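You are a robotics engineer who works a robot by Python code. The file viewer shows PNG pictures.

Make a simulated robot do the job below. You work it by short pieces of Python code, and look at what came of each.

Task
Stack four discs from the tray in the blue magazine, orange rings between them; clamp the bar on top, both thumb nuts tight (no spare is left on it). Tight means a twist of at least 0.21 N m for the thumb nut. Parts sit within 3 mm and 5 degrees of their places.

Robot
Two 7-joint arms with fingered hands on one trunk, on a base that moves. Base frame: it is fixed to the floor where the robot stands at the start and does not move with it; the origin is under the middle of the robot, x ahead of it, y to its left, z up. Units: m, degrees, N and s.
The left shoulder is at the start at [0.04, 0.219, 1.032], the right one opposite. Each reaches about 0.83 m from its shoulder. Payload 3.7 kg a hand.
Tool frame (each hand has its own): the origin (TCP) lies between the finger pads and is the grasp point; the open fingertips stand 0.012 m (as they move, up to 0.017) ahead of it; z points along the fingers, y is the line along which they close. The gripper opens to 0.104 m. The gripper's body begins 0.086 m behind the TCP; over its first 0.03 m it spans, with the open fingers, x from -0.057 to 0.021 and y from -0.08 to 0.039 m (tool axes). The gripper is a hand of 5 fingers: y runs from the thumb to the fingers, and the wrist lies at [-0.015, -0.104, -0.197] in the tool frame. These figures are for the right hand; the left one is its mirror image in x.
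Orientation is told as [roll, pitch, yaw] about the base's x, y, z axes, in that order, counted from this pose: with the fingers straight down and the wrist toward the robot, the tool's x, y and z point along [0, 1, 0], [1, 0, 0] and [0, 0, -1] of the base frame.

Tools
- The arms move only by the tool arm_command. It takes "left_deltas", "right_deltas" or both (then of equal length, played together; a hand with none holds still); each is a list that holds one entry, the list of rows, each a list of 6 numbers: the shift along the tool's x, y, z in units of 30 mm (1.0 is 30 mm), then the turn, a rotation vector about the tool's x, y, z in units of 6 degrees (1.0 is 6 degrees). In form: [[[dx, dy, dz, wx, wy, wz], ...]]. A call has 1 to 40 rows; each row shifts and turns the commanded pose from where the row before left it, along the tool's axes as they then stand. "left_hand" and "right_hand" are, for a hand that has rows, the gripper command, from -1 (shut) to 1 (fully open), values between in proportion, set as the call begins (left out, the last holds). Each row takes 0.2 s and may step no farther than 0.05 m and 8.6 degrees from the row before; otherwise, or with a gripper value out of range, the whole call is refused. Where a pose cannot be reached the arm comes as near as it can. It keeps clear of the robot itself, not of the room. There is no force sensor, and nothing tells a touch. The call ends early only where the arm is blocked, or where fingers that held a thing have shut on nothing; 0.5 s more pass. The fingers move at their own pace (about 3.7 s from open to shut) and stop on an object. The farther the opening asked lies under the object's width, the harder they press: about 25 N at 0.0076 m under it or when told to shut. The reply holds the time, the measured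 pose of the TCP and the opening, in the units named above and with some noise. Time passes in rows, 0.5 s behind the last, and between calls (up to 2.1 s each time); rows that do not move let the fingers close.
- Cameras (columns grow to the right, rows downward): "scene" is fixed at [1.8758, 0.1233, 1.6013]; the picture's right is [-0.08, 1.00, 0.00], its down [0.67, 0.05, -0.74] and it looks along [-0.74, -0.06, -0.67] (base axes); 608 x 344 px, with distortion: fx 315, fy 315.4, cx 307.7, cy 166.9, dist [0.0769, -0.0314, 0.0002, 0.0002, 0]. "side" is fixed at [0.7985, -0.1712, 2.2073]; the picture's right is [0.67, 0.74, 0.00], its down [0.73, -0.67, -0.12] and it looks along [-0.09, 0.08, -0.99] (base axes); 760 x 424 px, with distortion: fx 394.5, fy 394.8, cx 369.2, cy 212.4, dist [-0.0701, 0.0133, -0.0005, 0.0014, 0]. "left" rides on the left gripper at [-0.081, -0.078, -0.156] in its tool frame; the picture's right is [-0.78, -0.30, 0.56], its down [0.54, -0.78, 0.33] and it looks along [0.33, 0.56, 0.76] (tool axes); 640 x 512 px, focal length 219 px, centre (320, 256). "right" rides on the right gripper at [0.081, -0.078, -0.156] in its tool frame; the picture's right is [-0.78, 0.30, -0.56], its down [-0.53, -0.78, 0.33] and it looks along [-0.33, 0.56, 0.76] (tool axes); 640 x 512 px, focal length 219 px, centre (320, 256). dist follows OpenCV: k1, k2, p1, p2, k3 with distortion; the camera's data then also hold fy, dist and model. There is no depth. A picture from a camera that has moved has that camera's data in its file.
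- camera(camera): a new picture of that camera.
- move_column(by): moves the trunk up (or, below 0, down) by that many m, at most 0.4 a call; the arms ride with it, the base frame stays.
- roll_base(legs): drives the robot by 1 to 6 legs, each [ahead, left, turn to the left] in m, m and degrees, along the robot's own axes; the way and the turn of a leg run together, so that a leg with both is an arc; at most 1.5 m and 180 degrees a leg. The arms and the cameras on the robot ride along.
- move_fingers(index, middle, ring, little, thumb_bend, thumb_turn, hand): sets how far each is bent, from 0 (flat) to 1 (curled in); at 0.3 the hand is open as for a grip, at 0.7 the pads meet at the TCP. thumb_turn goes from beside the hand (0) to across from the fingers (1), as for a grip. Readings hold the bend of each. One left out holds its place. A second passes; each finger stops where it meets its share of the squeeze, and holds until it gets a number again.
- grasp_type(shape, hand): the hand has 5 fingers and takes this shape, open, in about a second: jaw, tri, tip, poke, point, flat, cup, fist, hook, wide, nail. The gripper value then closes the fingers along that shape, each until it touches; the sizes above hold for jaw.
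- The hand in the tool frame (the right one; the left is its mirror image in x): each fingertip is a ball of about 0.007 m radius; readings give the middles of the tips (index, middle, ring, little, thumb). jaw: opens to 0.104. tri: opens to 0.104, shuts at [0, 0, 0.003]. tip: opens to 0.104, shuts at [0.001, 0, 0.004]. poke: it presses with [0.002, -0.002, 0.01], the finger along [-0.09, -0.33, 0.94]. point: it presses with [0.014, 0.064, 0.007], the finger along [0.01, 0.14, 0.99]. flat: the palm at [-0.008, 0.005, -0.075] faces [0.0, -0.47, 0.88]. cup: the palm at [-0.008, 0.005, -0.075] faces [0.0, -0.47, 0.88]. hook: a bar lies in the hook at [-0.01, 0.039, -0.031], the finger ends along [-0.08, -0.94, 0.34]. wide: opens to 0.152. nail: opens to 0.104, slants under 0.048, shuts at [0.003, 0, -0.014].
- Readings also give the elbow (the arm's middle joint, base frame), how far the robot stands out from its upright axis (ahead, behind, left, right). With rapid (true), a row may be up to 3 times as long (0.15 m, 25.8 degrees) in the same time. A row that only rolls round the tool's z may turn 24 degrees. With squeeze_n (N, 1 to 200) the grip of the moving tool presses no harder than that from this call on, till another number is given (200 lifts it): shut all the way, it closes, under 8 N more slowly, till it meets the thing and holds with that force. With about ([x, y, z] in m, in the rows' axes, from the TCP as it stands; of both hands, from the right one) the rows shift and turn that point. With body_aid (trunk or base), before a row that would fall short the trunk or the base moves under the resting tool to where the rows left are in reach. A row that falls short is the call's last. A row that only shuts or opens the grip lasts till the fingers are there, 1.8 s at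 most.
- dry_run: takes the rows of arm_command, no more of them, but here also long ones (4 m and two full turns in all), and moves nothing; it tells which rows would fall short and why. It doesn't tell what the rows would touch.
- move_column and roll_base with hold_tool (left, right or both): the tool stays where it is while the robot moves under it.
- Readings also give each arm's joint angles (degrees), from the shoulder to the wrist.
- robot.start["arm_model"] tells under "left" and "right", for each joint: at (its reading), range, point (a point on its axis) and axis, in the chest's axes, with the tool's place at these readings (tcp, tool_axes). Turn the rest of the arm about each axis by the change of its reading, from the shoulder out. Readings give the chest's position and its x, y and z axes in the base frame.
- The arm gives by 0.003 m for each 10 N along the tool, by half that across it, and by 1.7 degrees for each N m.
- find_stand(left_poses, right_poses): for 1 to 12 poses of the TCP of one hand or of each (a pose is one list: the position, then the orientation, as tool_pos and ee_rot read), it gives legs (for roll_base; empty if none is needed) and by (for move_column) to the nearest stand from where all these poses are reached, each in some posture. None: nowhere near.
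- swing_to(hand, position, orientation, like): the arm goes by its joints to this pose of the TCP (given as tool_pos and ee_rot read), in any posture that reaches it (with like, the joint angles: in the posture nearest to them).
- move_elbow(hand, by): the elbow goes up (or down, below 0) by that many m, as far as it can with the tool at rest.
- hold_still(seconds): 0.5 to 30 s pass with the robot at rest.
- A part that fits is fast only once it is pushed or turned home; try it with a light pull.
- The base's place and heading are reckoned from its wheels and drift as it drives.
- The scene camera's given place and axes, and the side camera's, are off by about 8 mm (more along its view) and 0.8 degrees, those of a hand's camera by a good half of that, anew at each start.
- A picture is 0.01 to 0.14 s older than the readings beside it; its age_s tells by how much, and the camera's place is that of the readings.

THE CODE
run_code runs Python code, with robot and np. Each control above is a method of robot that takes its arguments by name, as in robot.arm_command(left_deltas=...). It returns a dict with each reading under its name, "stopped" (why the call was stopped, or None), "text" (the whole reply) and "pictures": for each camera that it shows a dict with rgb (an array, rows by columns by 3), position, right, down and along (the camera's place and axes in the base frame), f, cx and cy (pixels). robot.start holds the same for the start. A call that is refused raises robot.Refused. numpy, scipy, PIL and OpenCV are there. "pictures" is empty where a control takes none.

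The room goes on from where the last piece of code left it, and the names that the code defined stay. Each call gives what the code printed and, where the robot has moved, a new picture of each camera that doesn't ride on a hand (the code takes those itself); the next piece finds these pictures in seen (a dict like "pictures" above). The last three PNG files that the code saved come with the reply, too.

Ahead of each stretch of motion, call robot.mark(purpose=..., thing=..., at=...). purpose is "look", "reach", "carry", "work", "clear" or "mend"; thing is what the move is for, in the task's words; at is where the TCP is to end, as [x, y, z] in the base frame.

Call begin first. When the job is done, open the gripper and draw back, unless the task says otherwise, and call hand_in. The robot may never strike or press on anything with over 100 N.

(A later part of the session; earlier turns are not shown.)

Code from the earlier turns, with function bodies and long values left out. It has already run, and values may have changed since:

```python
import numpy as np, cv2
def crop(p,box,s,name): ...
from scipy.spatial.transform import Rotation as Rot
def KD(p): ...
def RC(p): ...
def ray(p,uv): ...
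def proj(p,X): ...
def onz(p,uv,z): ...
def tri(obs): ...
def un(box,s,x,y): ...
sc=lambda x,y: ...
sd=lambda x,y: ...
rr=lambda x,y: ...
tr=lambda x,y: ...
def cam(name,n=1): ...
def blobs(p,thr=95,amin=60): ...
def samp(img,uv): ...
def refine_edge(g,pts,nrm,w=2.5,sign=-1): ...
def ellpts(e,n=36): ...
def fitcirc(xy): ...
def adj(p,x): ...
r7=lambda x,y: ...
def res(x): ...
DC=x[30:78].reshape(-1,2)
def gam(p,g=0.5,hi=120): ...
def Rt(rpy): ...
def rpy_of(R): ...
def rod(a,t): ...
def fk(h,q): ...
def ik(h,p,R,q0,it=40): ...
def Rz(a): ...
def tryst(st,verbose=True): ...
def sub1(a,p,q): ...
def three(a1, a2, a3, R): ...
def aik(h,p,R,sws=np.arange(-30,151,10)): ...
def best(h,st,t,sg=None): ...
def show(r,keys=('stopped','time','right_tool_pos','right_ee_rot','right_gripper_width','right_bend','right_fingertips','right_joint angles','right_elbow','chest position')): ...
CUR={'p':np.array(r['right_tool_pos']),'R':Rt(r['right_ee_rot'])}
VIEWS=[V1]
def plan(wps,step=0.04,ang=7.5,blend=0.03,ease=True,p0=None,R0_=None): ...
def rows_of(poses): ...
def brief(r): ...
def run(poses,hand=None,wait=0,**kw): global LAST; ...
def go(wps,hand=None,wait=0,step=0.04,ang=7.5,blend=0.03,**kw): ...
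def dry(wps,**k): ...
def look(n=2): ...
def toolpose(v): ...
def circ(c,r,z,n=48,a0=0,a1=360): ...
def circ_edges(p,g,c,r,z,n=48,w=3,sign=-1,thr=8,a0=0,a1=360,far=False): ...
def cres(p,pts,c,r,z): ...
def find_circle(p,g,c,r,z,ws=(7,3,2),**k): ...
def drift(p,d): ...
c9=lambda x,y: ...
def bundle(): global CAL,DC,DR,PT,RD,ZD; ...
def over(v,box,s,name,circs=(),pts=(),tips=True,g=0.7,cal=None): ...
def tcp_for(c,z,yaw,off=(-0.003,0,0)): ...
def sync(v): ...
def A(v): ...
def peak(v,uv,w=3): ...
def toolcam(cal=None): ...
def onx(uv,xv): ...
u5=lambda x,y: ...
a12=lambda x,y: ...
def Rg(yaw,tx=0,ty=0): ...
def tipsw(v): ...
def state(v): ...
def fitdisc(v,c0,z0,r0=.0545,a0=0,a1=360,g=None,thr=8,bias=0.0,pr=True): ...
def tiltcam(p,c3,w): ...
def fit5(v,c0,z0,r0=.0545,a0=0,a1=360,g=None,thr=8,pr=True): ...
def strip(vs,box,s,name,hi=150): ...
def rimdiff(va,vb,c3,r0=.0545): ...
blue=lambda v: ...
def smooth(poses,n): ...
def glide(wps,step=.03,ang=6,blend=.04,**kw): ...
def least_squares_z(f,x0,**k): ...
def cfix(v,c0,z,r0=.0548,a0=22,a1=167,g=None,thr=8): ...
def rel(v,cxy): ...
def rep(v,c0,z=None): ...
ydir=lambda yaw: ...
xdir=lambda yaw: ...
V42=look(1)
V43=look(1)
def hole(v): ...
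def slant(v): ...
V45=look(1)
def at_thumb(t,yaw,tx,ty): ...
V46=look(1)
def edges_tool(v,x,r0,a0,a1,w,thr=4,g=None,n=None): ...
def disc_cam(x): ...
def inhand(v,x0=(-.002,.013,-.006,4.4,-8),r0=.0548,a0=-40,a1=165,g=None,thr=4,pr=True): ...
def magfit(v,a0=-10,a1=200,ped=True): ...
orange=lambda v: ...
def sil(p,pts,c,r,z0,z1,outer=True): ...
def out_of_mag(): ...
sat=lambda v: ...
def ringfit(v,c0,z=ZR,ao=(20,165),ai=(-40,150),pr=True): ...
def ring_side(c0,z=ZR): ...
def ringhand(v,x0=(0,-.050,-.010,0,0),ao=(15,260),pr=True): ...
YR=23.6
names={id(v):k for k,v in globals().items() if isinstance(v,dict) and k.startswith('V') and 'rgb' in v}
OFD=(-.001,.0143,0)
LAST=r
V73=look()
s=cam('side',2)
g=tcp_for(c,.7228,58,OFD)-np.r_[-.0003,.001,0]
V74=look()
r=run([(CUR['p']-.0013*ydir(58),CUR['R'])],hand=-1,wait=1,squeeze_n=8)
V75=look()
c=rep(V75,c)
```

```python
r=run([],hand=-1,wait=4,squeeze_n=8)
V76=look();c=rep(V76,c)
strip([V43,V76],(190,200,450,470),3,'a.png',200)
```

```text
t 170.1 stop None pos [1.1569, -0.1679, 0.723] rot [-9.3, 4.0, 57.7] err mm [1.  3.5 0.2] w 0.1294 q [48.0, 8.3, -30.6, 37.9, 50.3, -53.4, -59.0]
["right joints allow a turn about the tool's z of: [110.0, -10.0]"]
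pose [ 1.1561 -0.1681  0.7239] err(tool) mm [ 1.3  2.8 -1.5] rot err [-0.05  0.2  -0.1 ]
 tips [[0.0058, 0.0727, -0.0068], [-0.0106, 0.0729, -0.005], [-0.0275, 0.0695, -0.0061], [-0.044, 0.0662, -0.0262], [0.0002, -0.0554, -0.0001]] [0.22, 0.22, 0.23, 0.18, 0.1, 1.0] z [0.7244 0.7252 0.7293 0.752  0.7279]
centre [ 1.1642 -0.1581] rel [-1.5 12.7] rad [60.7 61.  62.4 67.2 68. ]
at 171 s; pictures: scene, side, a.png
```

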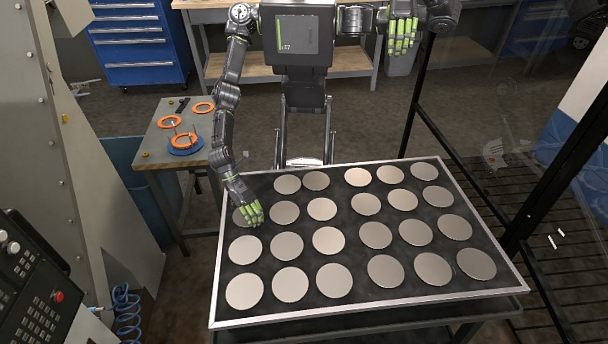

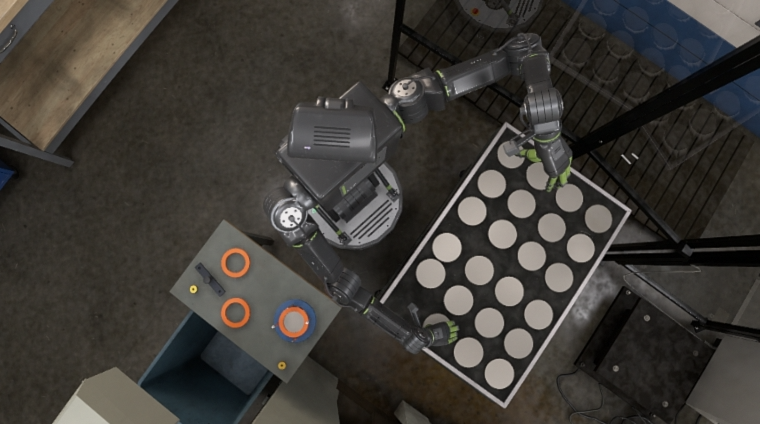

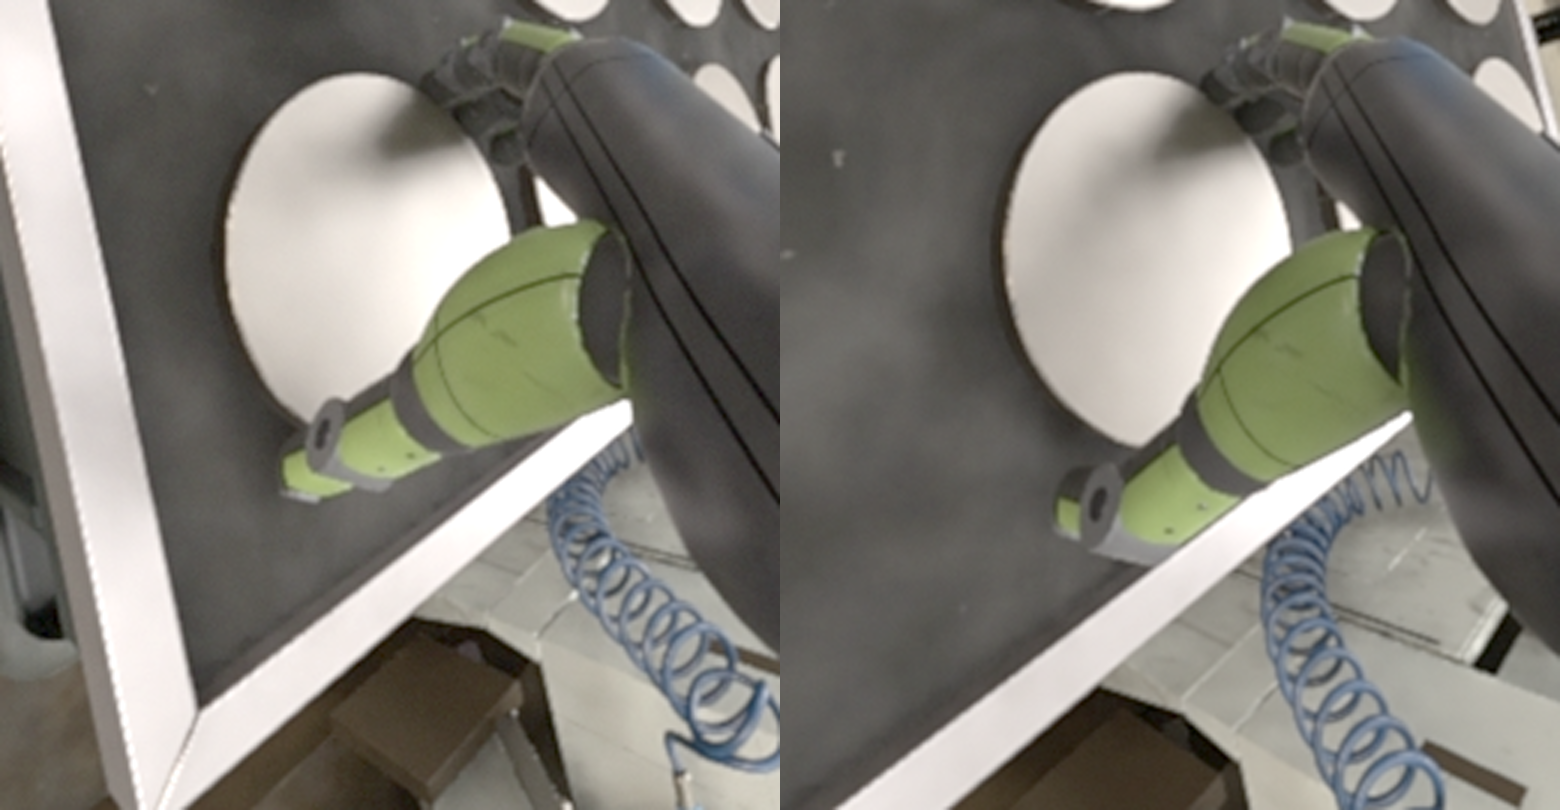

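```python
r=robot.camera(camera='right');print(r['text']);
for k in('V43','V45','V46','V50','V51'):
    v=globals()[k];print(k,v['rd']['right_bend'],v['rd']['right_gripper_width'])
print(LAST['text'])
V77=look()
strip([V76,V77],(190,200,450,470),3,'a.png',200)
```

```text
taken
V43 [0.22, 0.23, 0.23, 0.19, 0.33, 0.98] 0.1147
V45 [0.22, 0.23, 0.23, 0.2, 0.33, 0.98] 0.1139
V46 [0.22, 0.22, 0.25, 0.2, 0.0, 0.99] 0.1238
V50 [0.21, 0.22, 0.24, 0.2, 0.32, 0.97] 0.1129
V51 [0.23, 0.23, 0.26, 0.2, 0.05, 0.99] 0.1235
time: 170.1
left_tool_pos: [0.9238, 0.2836, 1.242]
left_ee_rot: [-0.2, 0.1, -0.1]
left_gripper_width: 0.1033
left_shape: jaw
left_bend: [0.3, 0.3, 0.3, 0.3, 0.3, 0.97]
left_fingertips: [[-0.0058, 0.0574, 0.0036], [0.011, 0.059, 0.0039], [0.0278, 0.0602, 0.0], [0.0431, 0.0566, -0.0188], [0.0004, -0.0595, 0.0018]]
left_joint angles: [112.9, 68.1, -63.2, 113.1, -89.6, 104.5, -136.2]
left_elbow: [0.6857, 0.4771, 1.2531]
right_tool_pos: [1.1569, -0.1679, 0.723]
right_ee_rot: [-9.3, 4.0, 57.7]
right_gripper_width: 0.1294
right_shape: wide
right_bend: [0.22, 0.22, 0.23, 0.18, 0.1, 1.0]
right_fingertips: [[0.0058, 0.0727, -0.0068], [-0.0106, 0.0729, -0.005], [-0.0275, 0.0695, -0.0061], [-0.044, 0.0662, -0.0262], [0.0002, -0.0554, -0.0001]]
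right_joint angles: [48.0, 8.3, -30.6, 37.9, 50.3, -53.4, -59.0]
right_elbow: [0.8069, -0.283, 0.991]
right joints allow a turn about the tool's z of: [110.0, -10.0]
trunk travel left (down, up): [-0.428, 0.043]
robot x, y, heading: [0.5224, -0.0284, -0.2]
stands out: [0.712, 0.323, 0.582, 0.323]
chest position: [0.5279, -0.0251, 1.1906]
chest axes: [[1.0, -0.003, -0.0026], [0.003, 1.0, -0.0017], [0.0026, 0.0017, 1.0]]
at 174 s; pictures: a.png
```

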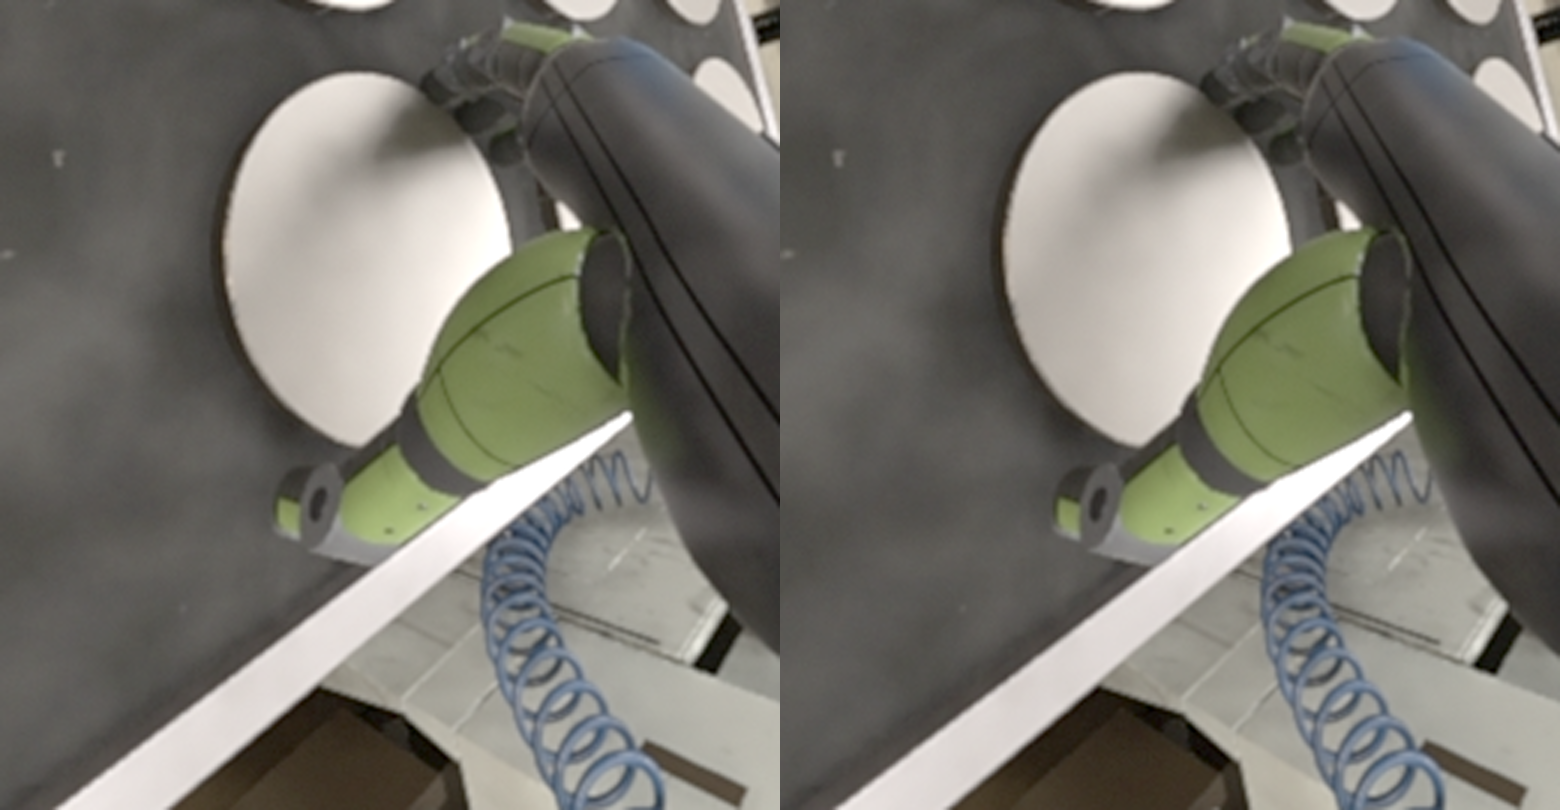

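```python
p=CUR['p']+.0008*ydir(58)
r=run([(np.r_[p[:2],.7225],Rg(58,4.2,-9.5)),(np.r_[p[:2],.722],Rg(58,4.3,-9.5)),(np.r_[p[:2],.719],Rg(58,4.7,-9.2)),(np.r_[p[:2],.715],Rg(58,5.2,-9))],squeeze_n=12)
V78=look();c=rep(V78,c)
strip([V45,V46,V78],(220,200,420,420),3,'a.png',200)
```

```text
t 177.0 stop None pos [1.159, -0.1673, 0.7203] rot [-8.9, 4.0, 58.0] err mm [2.7 3.4 5.3] w 0.1265 q [49.3, 7.2, -30.3, 34.2, 51.3, -52.5, -61.2]
["right joints allow a turn about the tool's z of: [110.0, -10.0]"]
pose [ 1.1573 -0.1667  0.7215] err(tool) mm [ 0.2  3.4 -6.9] rot err [-1.17  0.02 -0.11]
 tips [[0.0058, 0.0716, -0.0062], [-0.0104, 0.0707, -0.0055], [-0.0271, 0.0686, -0.005], [-0.044, 0.0662, -0.0262], [-0.0006, -0.0498, 0.0028]] [0.24, 0.23, 0.25, 0.18, 0.34, 0.99] z [0.7217 0.7236 0.7258 0.7495 0.7223]
centre [ 1.1648 -0.158 ] rel [-1.7 11.3] rad [61.  60.2 62.6 68.3 61.2]
at 177 s; pictures: scene, side, a.png
```

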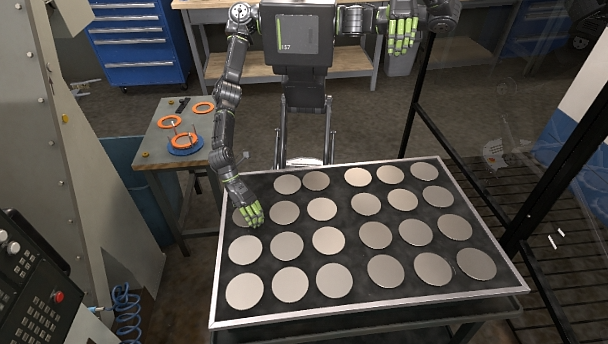

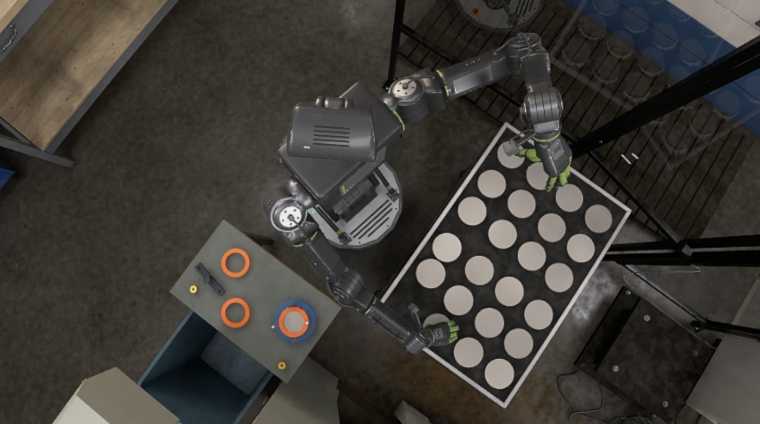

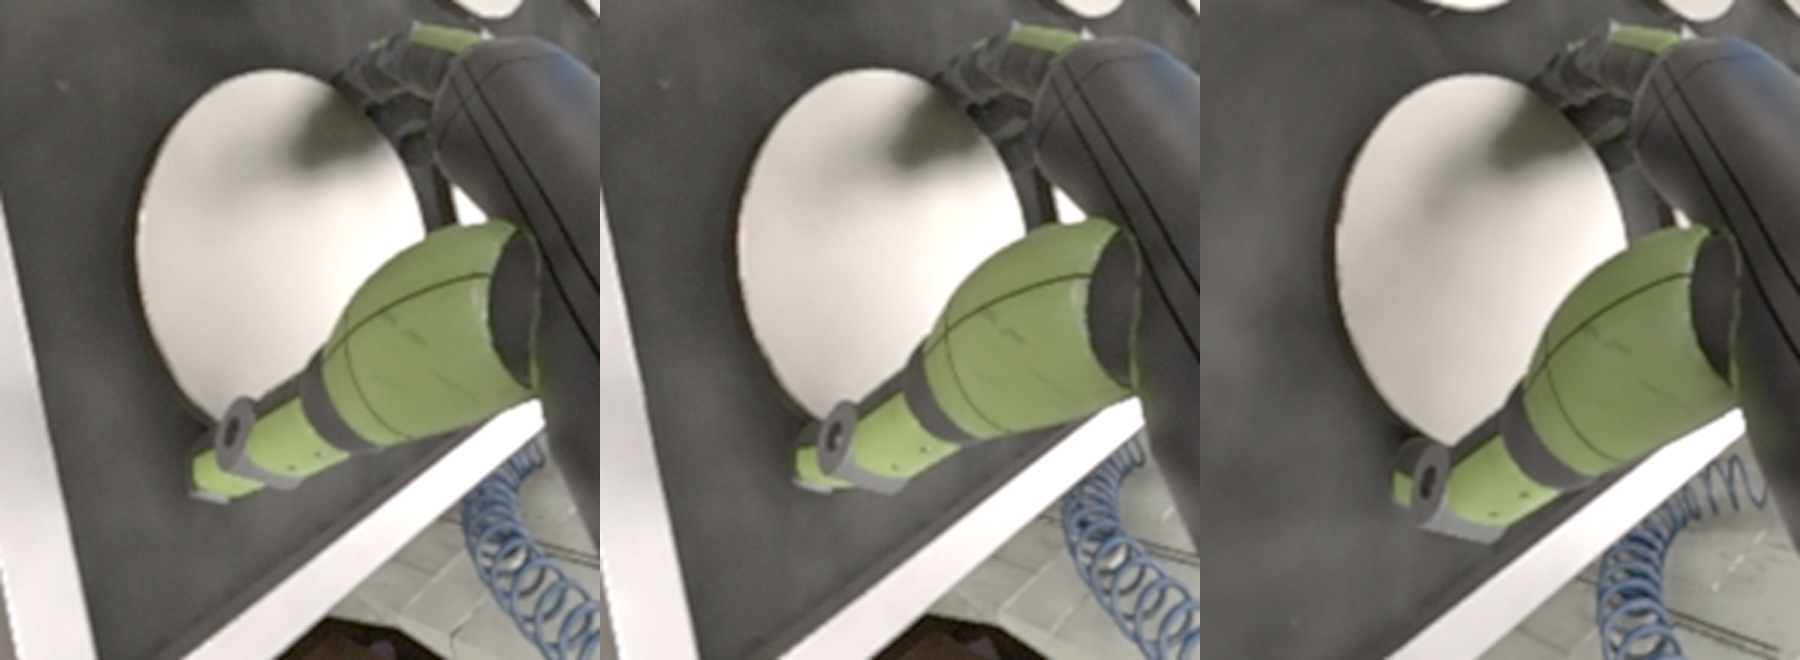

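```python
r=run([],wait=1,squeeze_n=25)
V79=look();c=rep(V79,c)
rep(V46,(1.034,-.183))
strip([V46,V78,V79],(220,200,420,420),3,'a.png',200)
```

```text
t 177.7 stop None pos [1.159, -0.1673, 0.7207] rot [-8.9, 4.2, 58.0] err mm [2.7 3.4 5.7] w 0.126 q [49.4, 7.1, -30.3, 34.1, 51.2, -52.6, -61.1]
["right joints allow a turn about the tool's z of: [110.0, -10.0]"]
pose [ 1.1565 -0.1673  0.7196] err(tool) mm [ 0.8  2.6 -5. ] rot err [-0.98  0.   -0.32]
 tips [[0.0065, 0.0702, -0.0065], [-0.0114, 0.0693, -0.0055], [-0.0266, 0.0657, -0.0041], [-0.0441, 0.0643, -0.0246], [0.0001, -0.0473, 0.0023]] [0.24, 0.24, 0.26, 0.19, 0.34, 0.99] z [0.7198 0.7217 0.7229 0.746  0.7209]
centre [ 1.1627 -0.1595] rel [-1.1  9.9] rad [61.1 60.4 61.3 68.5 57.3]
pose [ 1.0265 -0.1946  0.7222] err(tool) mm [ 95.5 -90.  -15.8] rot err [-0.55 -0.4   0.07]
 tips [[0.0061, 0.0716, -0.0056], [-0.0117, 0.0737, -0.0042], [-0.0269, 0.0684, -0.006], [-0.0432, 0.065, -0.0249], [-0.0005, -0.045, 0.0056]] [0.22, 0.22, 0.25, 0.2, 0.0, 0.99] z [0.721  0.7223 0.727  0.7485 0.7204]
centre [ 1.035  -0.1841] rel [-1.5 13.4] rad [58.9 61.2 60.6 65.4 58.7]
at 178 s; pictures: scene, side, a.png
```

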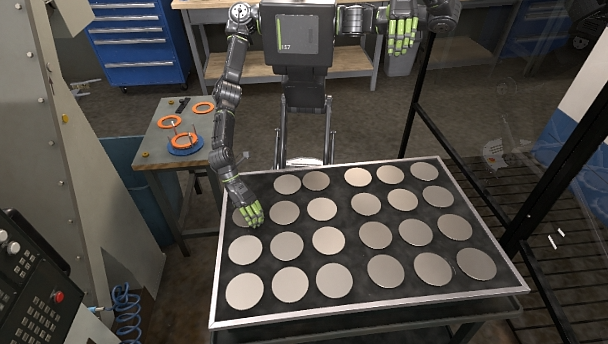

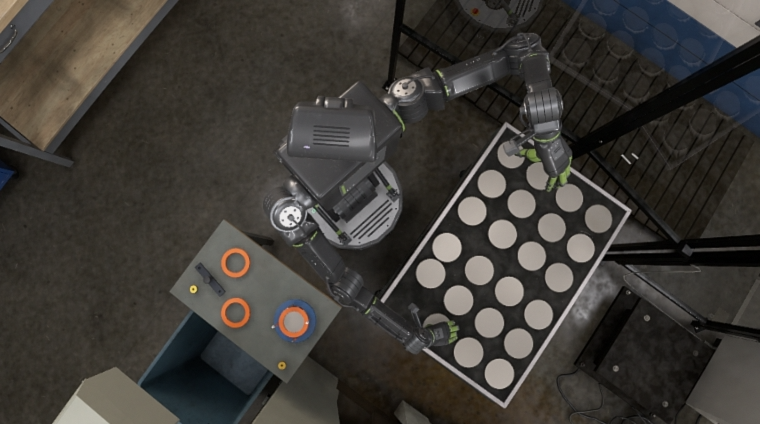

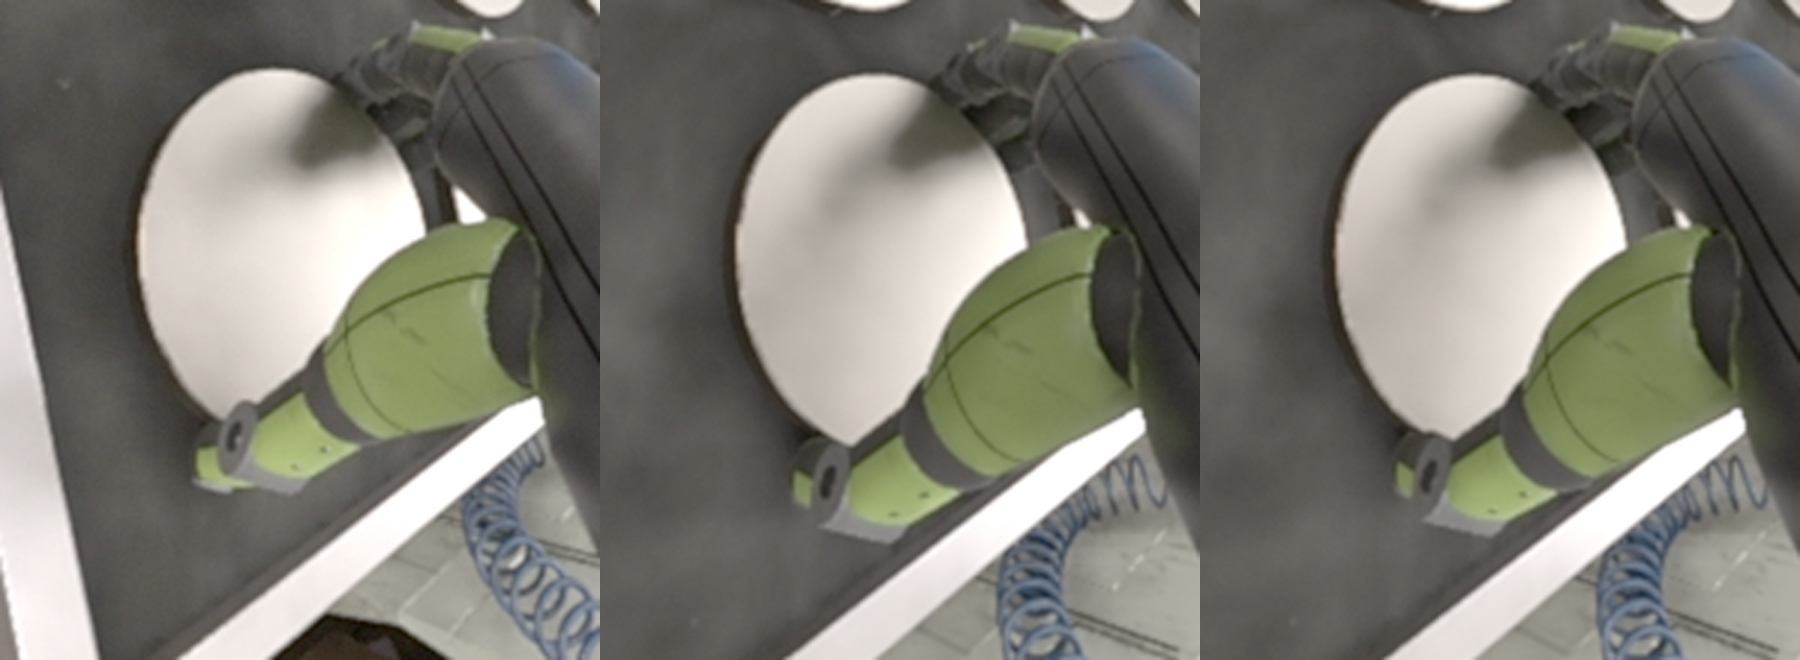

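```python
p=A(V73);gg=V73['rgb'].mean(2)
for k in(7,4):
    f=find_circle(p,gg,DC[k],.0548,ZD,n=72,thr=8);print(k,DC[k],f[0],f[1])
def hop(N,yaw,d=.029,off=(-.0012,.0115,0),zt=.7355):
    t=tcp_for(np.array(N)-d*xdir(yaw)[:2],zt,yaw,off);p=CUR['p'];y0=rpy_of(CUR['R'])[2]
    L=np.linalg.norm(t[:2]-p[:2]);u=(t[:2]-p[:2])/L
    P=[(np.r_[p[:2]+u*s,z],Rg(y0,tx,-9.1)) for s,z,tx in((0,.719,4.7),(0,.7225,4.3),(.001,.7262,4.3),(.003,.730,4.3),(.007,.7335,4.3),(.015,zt,4.3))]
    n=int(np.ceil((L-.015)/.016+.8));w=np.r_[.75,np.ones(n-3),.7,.3];s=.015+(L-.015)*np.cumsum(w)/w.sum()
    P+=[(np.r_[p[:2]+u*a,zt],Rg(y0+(yaw-y0)*a/L,4.3,-9.1)) for a in s]
    P[-1]=(np.r_[t[:2],zt-.002],P[-1][1])
    P+=[(np.r_[t[:2],.7295],Rg(yaw,4.3,-9.1))]
    return P
for yaw in(62,64):
    P=hop(DC[7]-[0,.0015],yaw);print(len(P),P[-1][0])
    print(robot.dry_run(right_deltas=[rows_of(P+[(P[-1][0]-[0,0,.006],Rg(yaw,4.6,-7.5))])])['text'])
```

```text
7 [ 1.1434 -0.029 ] [ 1.1438 -0.0293] 0.05441069196849489
4 [ 1.2805 -0.0014] [ 1.2812 -0.0023] 0.05519223566718322
15 [ 1.1625 -0.0537  0.7295]
right hand would fall short: row 16 (row 16: the arm is stretched; short by 0.004 m and 1.0 degrees; the last pose is in reach with the trunk moved by -0.05 m; with body_aid the robot looks for a place from which the rows are in reach)
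right fingertips at the last pose, as now bent (base frame): [[1.188, 0.013, 0.724], [1.203, 0.005, 0.725], [1.216, -0.006, 0.726], [1.228, -0.012, 0.749], [1.139, -0.094, 0.726]]
15 [ 1.1633 -0.053   0.7295]
right hand would fall short: row 16 (row 16: the arm is stretched; short by 0.006 m and 2.0 degrees; the last pose is in reach with the trunk moved by -0.05 m; with body_aid the robot looks for a place from which the rows are in reach)
right fingertips at the last pose, as now bent (base frame): [[1.187, 0.015, 0.724], [1.202, 0.007, 0.725], [1.215, -0.003, 0.726], [1.228, -0.009, 0.749], [1.141, -0.094, 0.726]]
at 178 s; pictures: scene, side
```

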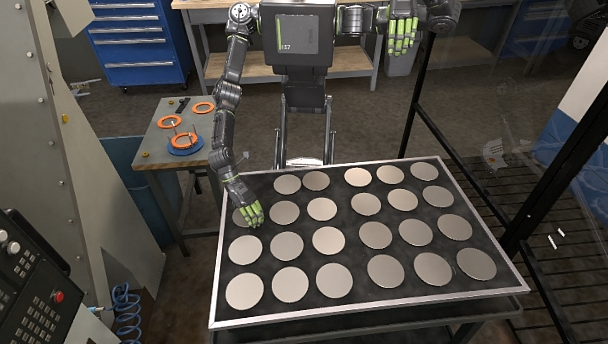

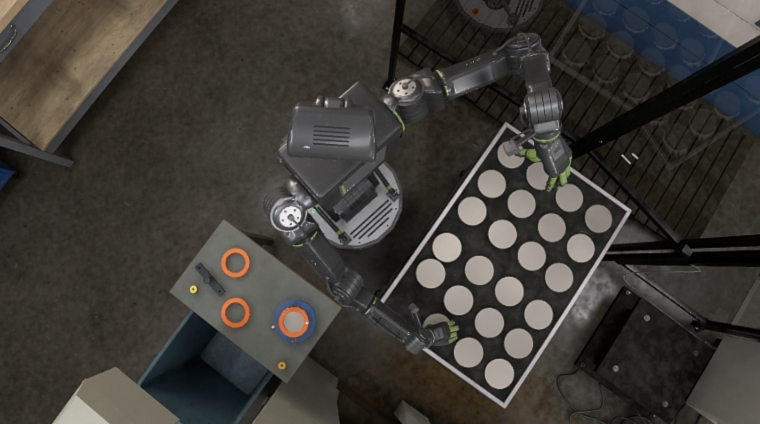

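```python
yh=38
P=hop(np.array([1.1436,-.0292])-[0,.0015],yh);print(len(P),P[-1][0])
t=robot.dry_run(right_deltas=[rows_of(P+[(P[-1][0]-[0,0,.012],Rg(yh,4.6,-7.5))])])['text'];print(t)
assert t.startswith('every')
robot.mark(purpose='carry',thing='disc',at=list(map(float,P[-1][0])))
r=run(P)
V80=look();c=rep(V80,P[-1][0][:2]+.0115*ydir(yh)[:2],ZD+.0085);x=inhand(V80)
strip([V79,V80],(190,200,450,470),3,'a.png',200)
```

```text
14 [ 1.1517 -0.0597  0.7295]
every row is in reach
right fingertips at the last pose, as now bent (base frame): [[1.202, -0.009, 0.718], [1.212, -0.023, 0.719], [1.219, -0.038, 0.72], [1.228, -0.048, 0.743], [1.113, -0.087, 0.72]]
t 179.7 stop stopped in row 8 (right hand): the held thing left the tool; the commanded pose is now the measured one pos [1.1541, -0.1319, 0.7366] rot [-9.0, 4.0, 51.0] err mm [  2.4 -72.2   7.1] w 0.0736 q [45.9, 6.4, -32.7, 45.6, 40.9, -53.6, -41.5]
["right joints allow a turn about the tool's z of: [100.0, -20.0]", 'stopped in row 8 (right hand): the held thing left the tool; the commanded pose is now the measured one']
Traceback (most recent call last):
  File "code96", line 6, in <module>
    r=run(P)
  File "code13", line 43, in run
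    if r['stopped']: raise RuntimeError(r['stopped'])
                     ^^^^^^^^^^^^^^^^^^^^^^^^^^^^^^^^
RuntimeError: stopped in row 8 (right hand): the held thing left the tool; the commanded pose is now the measured one
at 180 s; pictures: scene, side
```

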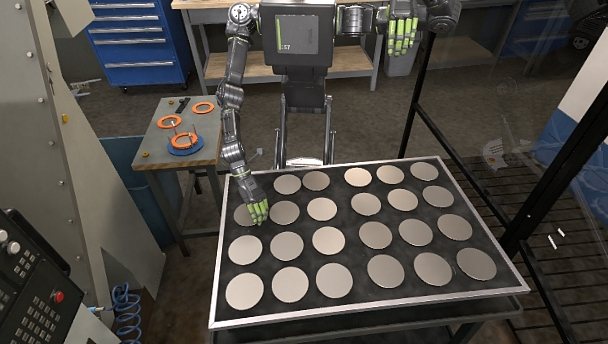

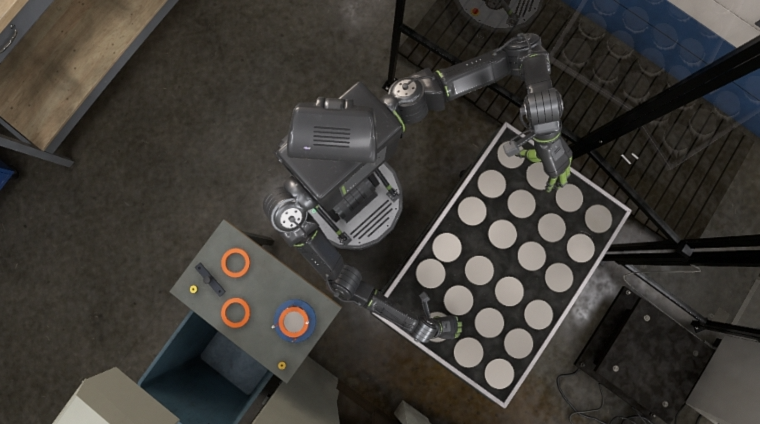

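```python
V80=look()
def resync(v):
    p,R=toolpose(v);CUR['p']=(p+np.array(v['rd']['right_tool_pos']))/2;CUR['R']=Rot.from_matrix([R,Rt(v['rd']['right_ee_rot'])]).mean().as_matrix()
resync(V80)
c=rep(V80,c)
over(V80,(160,180,460,480),3,'a.png',circs=[(c,.0548,ZD)])
for v in VIEWS:
    k=names.get(id(v),'?');r=v['rd']
    if r['time']<83:
        t=tipsw(v);f=np.array(r['right_fingertips'])*1e3
        print(k,r['time'],'cz',v['cmd'][0][2].round(4) if 'cmd' in v else '', 'z',r['right_tool_pos'][2],r['right_ee_rot'][:2],'w',r['right_gripper_width'],f[[0,1,2,4],1].round(0),f[[0,1,2,4],2].round(0),'z',t[[0,1,2,4],2])
```

```text
pose [ 1.1536 -0.1314  0.7391] err(tool) mm [ 0.1 -0.1 -1.3] rot err [-0.02 -0.11  0.05]
 tips [[0.006, 0.0478, 0.0041], [-0.0108, 0.0462, 0.0044], [-0.0274, 0.0604, 0.0004], [-0.0431, 0.0552, -0.0184], [0.0001, -0.0365, 0.0031]] [0.38, 0.4, 0.3, 0.33, 0.44, 0.99] z [0.7308 0.7333 0.7389 0.7603 0.7385]
centre [ 1.1596 -0.1545] rel [-19.2 -14.1] rad [66.2 60.6 75.1 73.8 29.3]
V1 6.2 cz  z 1.0857 [0.0, 0.0] w 0.1035 [ 58.  59.  60. -59.] [ 3.  4. -0.  2.] z [1.0823 1.0813 1.0855 1.0836]
V2 10.5 cz 0.8 z 0.8011 [0.2, 0.1] w 0.1324 [ 73.  73.  74. -73.] [-6. -5. -8. -7.] z [0.8083 0.8066 0.8099 0.8087]
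V3 11.7 cz 0.727 z 0.7283 [0.2, 0.1] w 0.1324 [ 73.  73.  74. -73.] [-6. -5. -8. -7.] z [0.7345 0.7329 0.7361 0.735 ]
V4 13.3 cz 0.7245 z 0.726 [-0.2, -0.1] w 0.1026 [ 57.  58.  53. -59.] [4. 4. 2. 2.] z [0.7236 0.7227 0.7257 0.7255]
V5 14.5 cz 0.7545 z 0.752 [-0.2, 0.2] w 0.0901 [ 52.  52.  53. -53.] [4. 4. 2. 3.] z [0.7485 0.7486 0.7507 0.7495]
V6 17.0 cz 0.7225 z 0.7219 [0.2, 1.4] w 0.1282 [ 71.  72.  72. -72.] [-5. -3. -7. -6.] z [0.7261 0.7241 0.7281 0.7302]
V7 20.1 cz 0.7225 z 0.7223 [0.0, 1.3] w 0.1069 [ 66.  67.  62. -51.] [-4. -0. -1.  4.] z [0.7256 0.7219 0.7232 0.7201]
? 21.2 cz 0.7445 z 0.7428 [0.1, 1.2] w 0.0443 [39. 37. 55. -6.] [ 3.  4.  2. -1.] z [0.7402 0.7387 0.7414 0.7447]
V8 21.2 cz 0.744 z 0.7428 [0.1, 1.2] w 0.0443 [39. 37. 55. -6.] [ 3.  4.  2. -1.] z [0.7402 0.7387 0.7414 0.7447]
V9 28.8 cz 0.7165 z 0.7185 [-2.5, 1.7] w 0.1296 [ 71.  71.  72. -72.] [-5. -4. -8. -5.] z [0.7218 0.7219 0.7261 0.7261]
V10 31.0 cz 0.7222 z 0.7227 [-2.5, 0.0] w 0.1037 [ 58.  60.  54. -62.] [ 2.  3. -0.  1.] z [0.722  0.7222 0.7263 0.7239]
V11 34.6 cz 0.72 z 0.7248 [-3.1, 1.3] w 0.1013 [ 62.  63.  56. -57.] [3. 2. 0. 3.] z [0.7205 0.7222 0.7252 0.7236]
V12 35.9 cz 0.726 z 0.7274 [-2.8, 2.3] w 0.0998 [ 59.  58.  55. -57.] [2. 4. 1. 3.] z [0.7229 0.7224 0.726  0.7276]
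V13 37.5 cz 0.7205 z 0.7205 [-2.4, 2.7] w 0.1284 [ 72.  72.  72. -71.] [-5. -3. -7. -5.] z [0.7229 0.7215 0.7258 0.7291]
V14 40.1 cz 0.7205 z 0.7249 [-2.7, 1.6] w 0.1033 [ 63.  64.  58. -54.] [-1.  2.  0.  4.] z [0.724  0.7219 0.7247 0.723 ]
V15 42.0 cz 0.7232 z 0.7237 [-3.5, 0.2] w 0.1043 [ 64.  63.  58. -57.] [-0.  2. -0.  3.] z [0.7249 0.7231 0.727  0.7229]
V16 42.8 cz 0.7232 z 0.7254 [-3.6, 0.3] w 0.1022 [ 63.  63.  58. -55.] [ 0.  4. -0.  4.] z [0.7252 0.7227 0.7277 0.7226]
V17 44.3 cz 0.7175 z 0.7235 [-2.4, 0.1] w 0.1053 [ 63.  61.  58. -58.] [ 0.  2. -0.  2.] z [0.7229 0.7219 0.7249 0.7219]
V18 45.0 cz 0.7175 z 0.7237 [-2.4, 0.4] w 0.1039 [ 63.  62.  58. -56.] [ 0.  2. -0.  3.] z [0.7232 0.7218 0.725  0.7213]
V19 46.8 cz 0.7285 z 0.7253 [-2.1, 0.9] w 0.1024 [ 63.  63.  59. -54.] [0. 2. 1. 2.] z [0.7243 0.7229 0.7251 0.7241]
V20 47.9 cz 0.7345 z 0.7379 [-2.4, 0.3] w 0.0544 [ 42.  43.  52. -19.] [7. 4. 1. 5.] z [0.7295 0.7331 0.7369 0.7324]
V21 47.9 cz 0.7345 z 0.7379 [-2.4, 0.3] w 0.0544 [ 42.  43.  52. -19.] [7. 4. 1. 5.] z [0.7295 0.7331 0.7369 0.7324]
V22 54.7 cz 0.721 z 0.719 [-7.2, 4.0] w 0.1403 [ 75.  75.  76. -76.] [ -8.  -7. -12.  -8.] z [0.7226 0.7235 0.7298 0.7338]
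V23 58.8 cz 0.721 z 0.7216 [-7.6, 3.7] w 0.1211 [ 72.  73.  68. -47.] [-6. -3. -4.  3.] z [0.7231 0.7222 0.7256 0.7227]
V24 59.5 cz 0.717 z 0.7211 [-7.9, 3.2] w 0.1225 [ 71.  71.  66. -48.] [-6. -2. -3.  3.] z [0.7239 0.7221 0.7249 0.7221]
V25 60.2 cz 0.717 z 0.7219 [-8.0, 3.6] w 0.1214 [ 71.  71.  66. -46.] [-6. -2. -4.  3.] z [0.7234 0.7218 0.7265 0.7221]
V26 61.9 cz 0.734 z 0.7319 [-7.9, 3.5] w 0.106 [ 71.  71.  66. -46.] [-6. -2. -4.  4.] z [0.7342 0.7329 0.7374 0.7325]
V27 61.9 cz 0.734 z 0.7319 [-7.9, 3.5] w 0.106 [ 71.  71.  66. -46.] [-6. -2. -4.  4.] z [0.7342 0.7329 0.7374 0.7325]
V28 64.9 cz 0.734 z 0.7315 [-7.8, 3.4] w 0.1061 [ 71.  71.  66. -46.] [-6. -2. -3.  4.] z [0.7333 0.7324 0.7357 0.7321]
V29 65.9 cz 0.843 z 0.7696 [-8.2, 3.2] w 0.06 [ 56.  50.  60. -20.] [ 2.  4. -0.  3.] z [0.7633 0.7649 0.7706 0.7682]
V30 65.9 cz 0.843 z 0.7696 [-8.2, 3.2] w 0.06 [ 56.  50.  60. -20.] [ 2.  4. -0.  3.] z [0.7633 0.7649 0.7706 0.7682]
V31 74.3 cz 0.7215 z 0.7204 [-5.4, 3.3] w 0.1328 [ 72.  73.  74. -75.] [-7. -5. -9. -6.] z [0.7223 0.7227 0.7276 0.7309]
V32 77.0 cz 0.7215 z 0.7244 [-5.5, 2.4] w 0.1135 [ 64.  65.  63. -55.] [ 0.  0. -2. -0.] z [0.7209 0.7224 0.7262 0.7272]
V33 78.3 cz 0.7185 z 0.7224 [-5.9, 1.6] w 0.0981 [ 64.  65.  61. -54.] [ 0.  1. -1.  2.] z [0.7215 0.722  0.7262 0.7232]
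V34 79.2 cz 0.7185 z 0.725 [-5.7, 2.0] w 0.103 [ 64.  63.  79. -54.] [ 1.  2. -8.  3.] z [0.7203 0.7211 0.733  0.7237]
V35 80.1 cz 0.7185 z 0.7246 [-5.8, 1.4] w 0.1074 [ 65.  64.  80. -56.] [-0.  2. -9.  1.] z [0.7224 0.7225 0.7344 0.7247]
V36 82.7 cz 0.7218 z 0.7223 [-7.2, 4.2] w 0.1389 [ 76.  76.  76. -76.] [ -9.  -7. -10.  -8.] z [0.7248 0.7249 0.7305 0.736 ]
at 182 s; pictures: a.png
```

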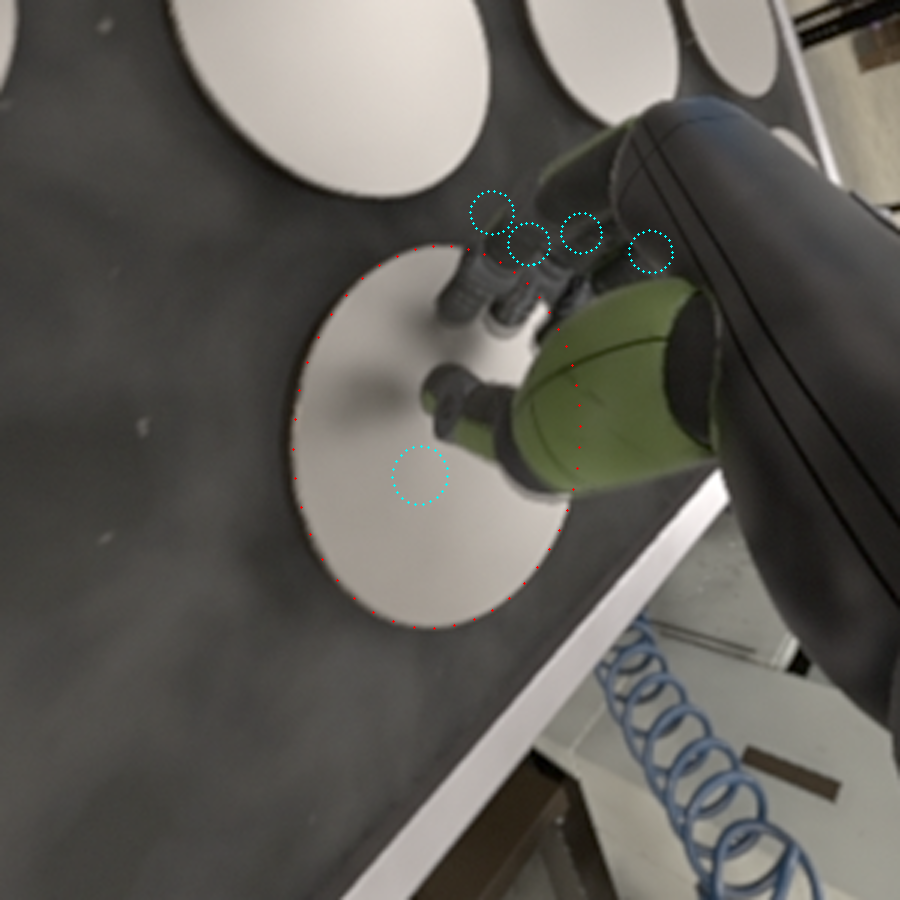

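```python
yg=38
g=tcp_for(c,.7228,yg,OFD);print(g)
robot.mark(purpose='mend',thing='disc',at=list(map(float,g)))
r=glide([(CUR['p']+[0,-.006,.005],Rg(49,4.2,-9.3),.008),(np.r_[g[:2],.742],Rg(yg,4.2,-9.5),.005)],ang=2,blend=.004,hand=.81,squeeze_n=8,wait=3)
V81=look();c=rep(V81,c)
over(V81,(160,180,460,480),3,'a.png',circs=[(c,.0548,ZD)])
```

```text
[ 1.1477 -0.1625  0.7228]
t 185.2 stop None pos [1.1475, -0.1639, 0.7414] rot [-9.4, 4.2, 37.6] err mm [-0.2 -1.4 -0.6] w 0.1396 q [41.5, 9.9, -31.5, 55.4, 30.7, -55.6, -23.3]
["right joints allow a turn about the tool's z of: [90.0, -30.0]"]
pose [ 1.1481 -0.1635  0.7418] err(tool) mm [-0.9 -0.3  0.4] rot err [ 0.01  0.11 -0.01]
 tips [[0.0063, 0.0748, -0.0078], [-0.0116, 0.0761, -0.0071], [-0.0279, 0.0763, -0.0103], [-0.043, 0.0709, -0.0296], [0.0007, -0.0773, -0.0093]] [0.2, 0.21, 0.19, 0.1, 0.0, 1.0] z [0.743  0.7451 0.7509 0.7727 0.7565]
centre [ 1.1598 -0.1544] rel [-0.  14.9] rad [60.7 62.5 67.4 69.5 91.3]
at 185 s; pictures: scene, side, a.png
```

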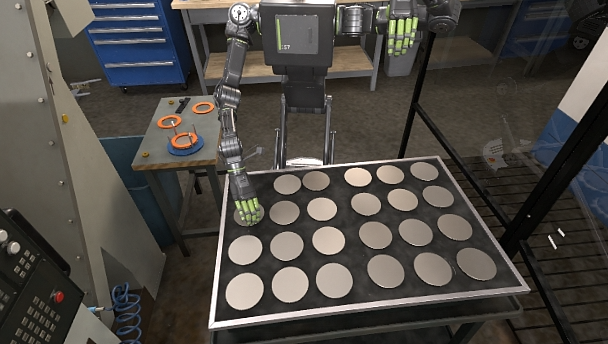

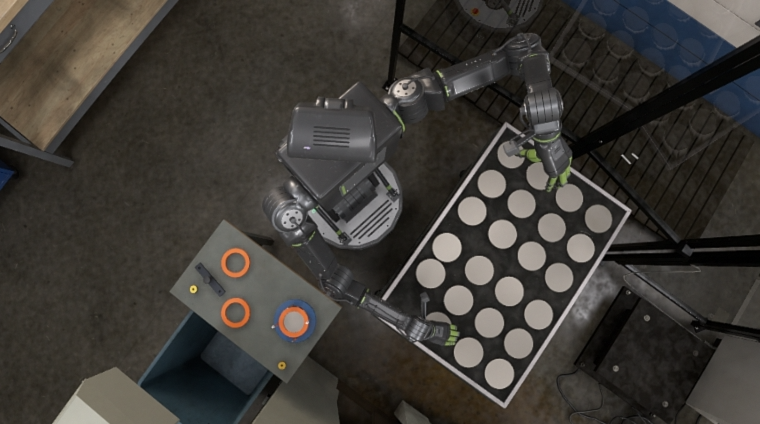

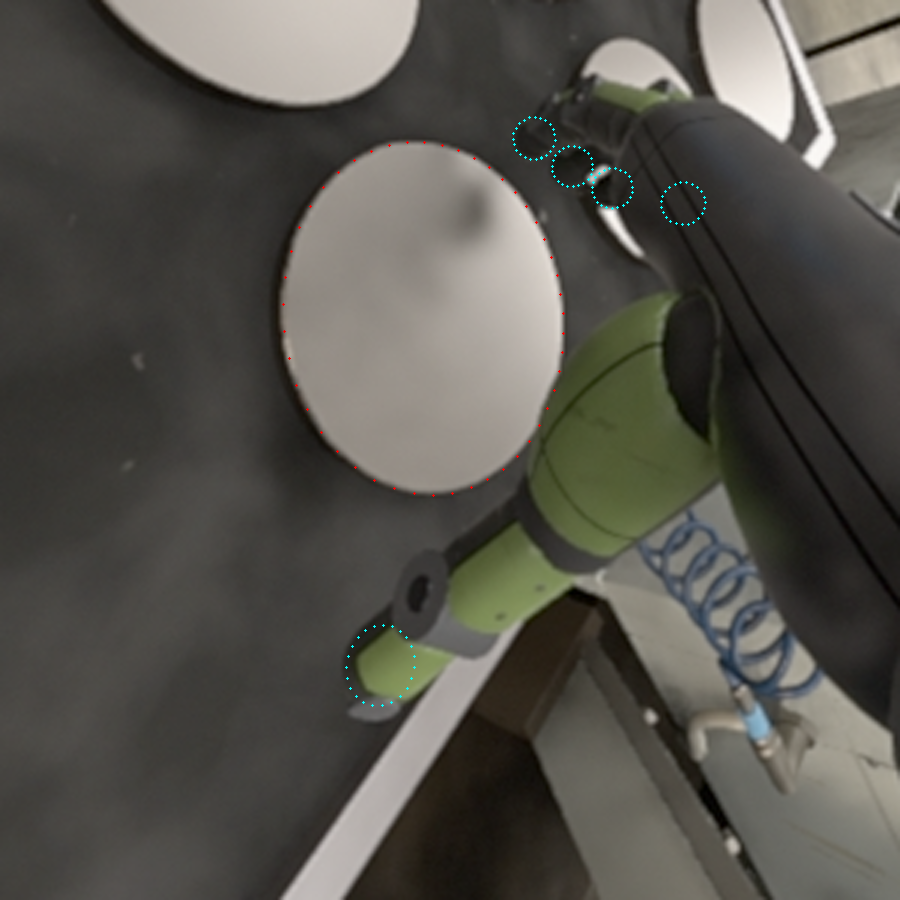

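```python
p=CUR['p']+.0013*xdir(yg)+.0020*ydir(yg)
r=run([(np.r_[p[:2],z],Rg(yg,4.2,-9.5)) for z in(.737,.730,.725,.7232)])
V82=look();c=rep(V82,c)
strip([V42,V82],(190,200,450,470),3,'a.png',200)
```

```text
t 186.5 stop None pos [1.1494, -0.1604, 0.7216] rot [-9.5, 4.2, 37.8] err mm [ 0.9 -0.1 -1.6] w 0.1396 q [41.7, 8.4, -31.7, 50.6, 30.8, -51.9, -24.9]
["right joints allow a turn about the tool's z of: [90.0, -30.0]"]
pose [ 1.1497 -0.1604  0.7231] err(tool) mm [-0.8  0.9  0.1] rot err [ 0.11  0.02 -0.03]
 tips [[0.0063, 0.0748, -0.0078], [-0.0116, 0.0761, -0.0071], [-0.0279, 0.0763, -0.0103], [-0.043, 0.0709, -0.0296], [0.0007, -0.0773, -0.0093]] [0.2, 0.21, 0.19, 0.1, 0.0, 1.0] z [0.7242 0.7263 0.7321 0.754  0.7379]
centre [ 1.1601 -0.1548] rel [-2.  11.6] rad [64.2 65.5 69.8 71.3 88.1]
at 186 s; pictures: scene, side, a.png
```

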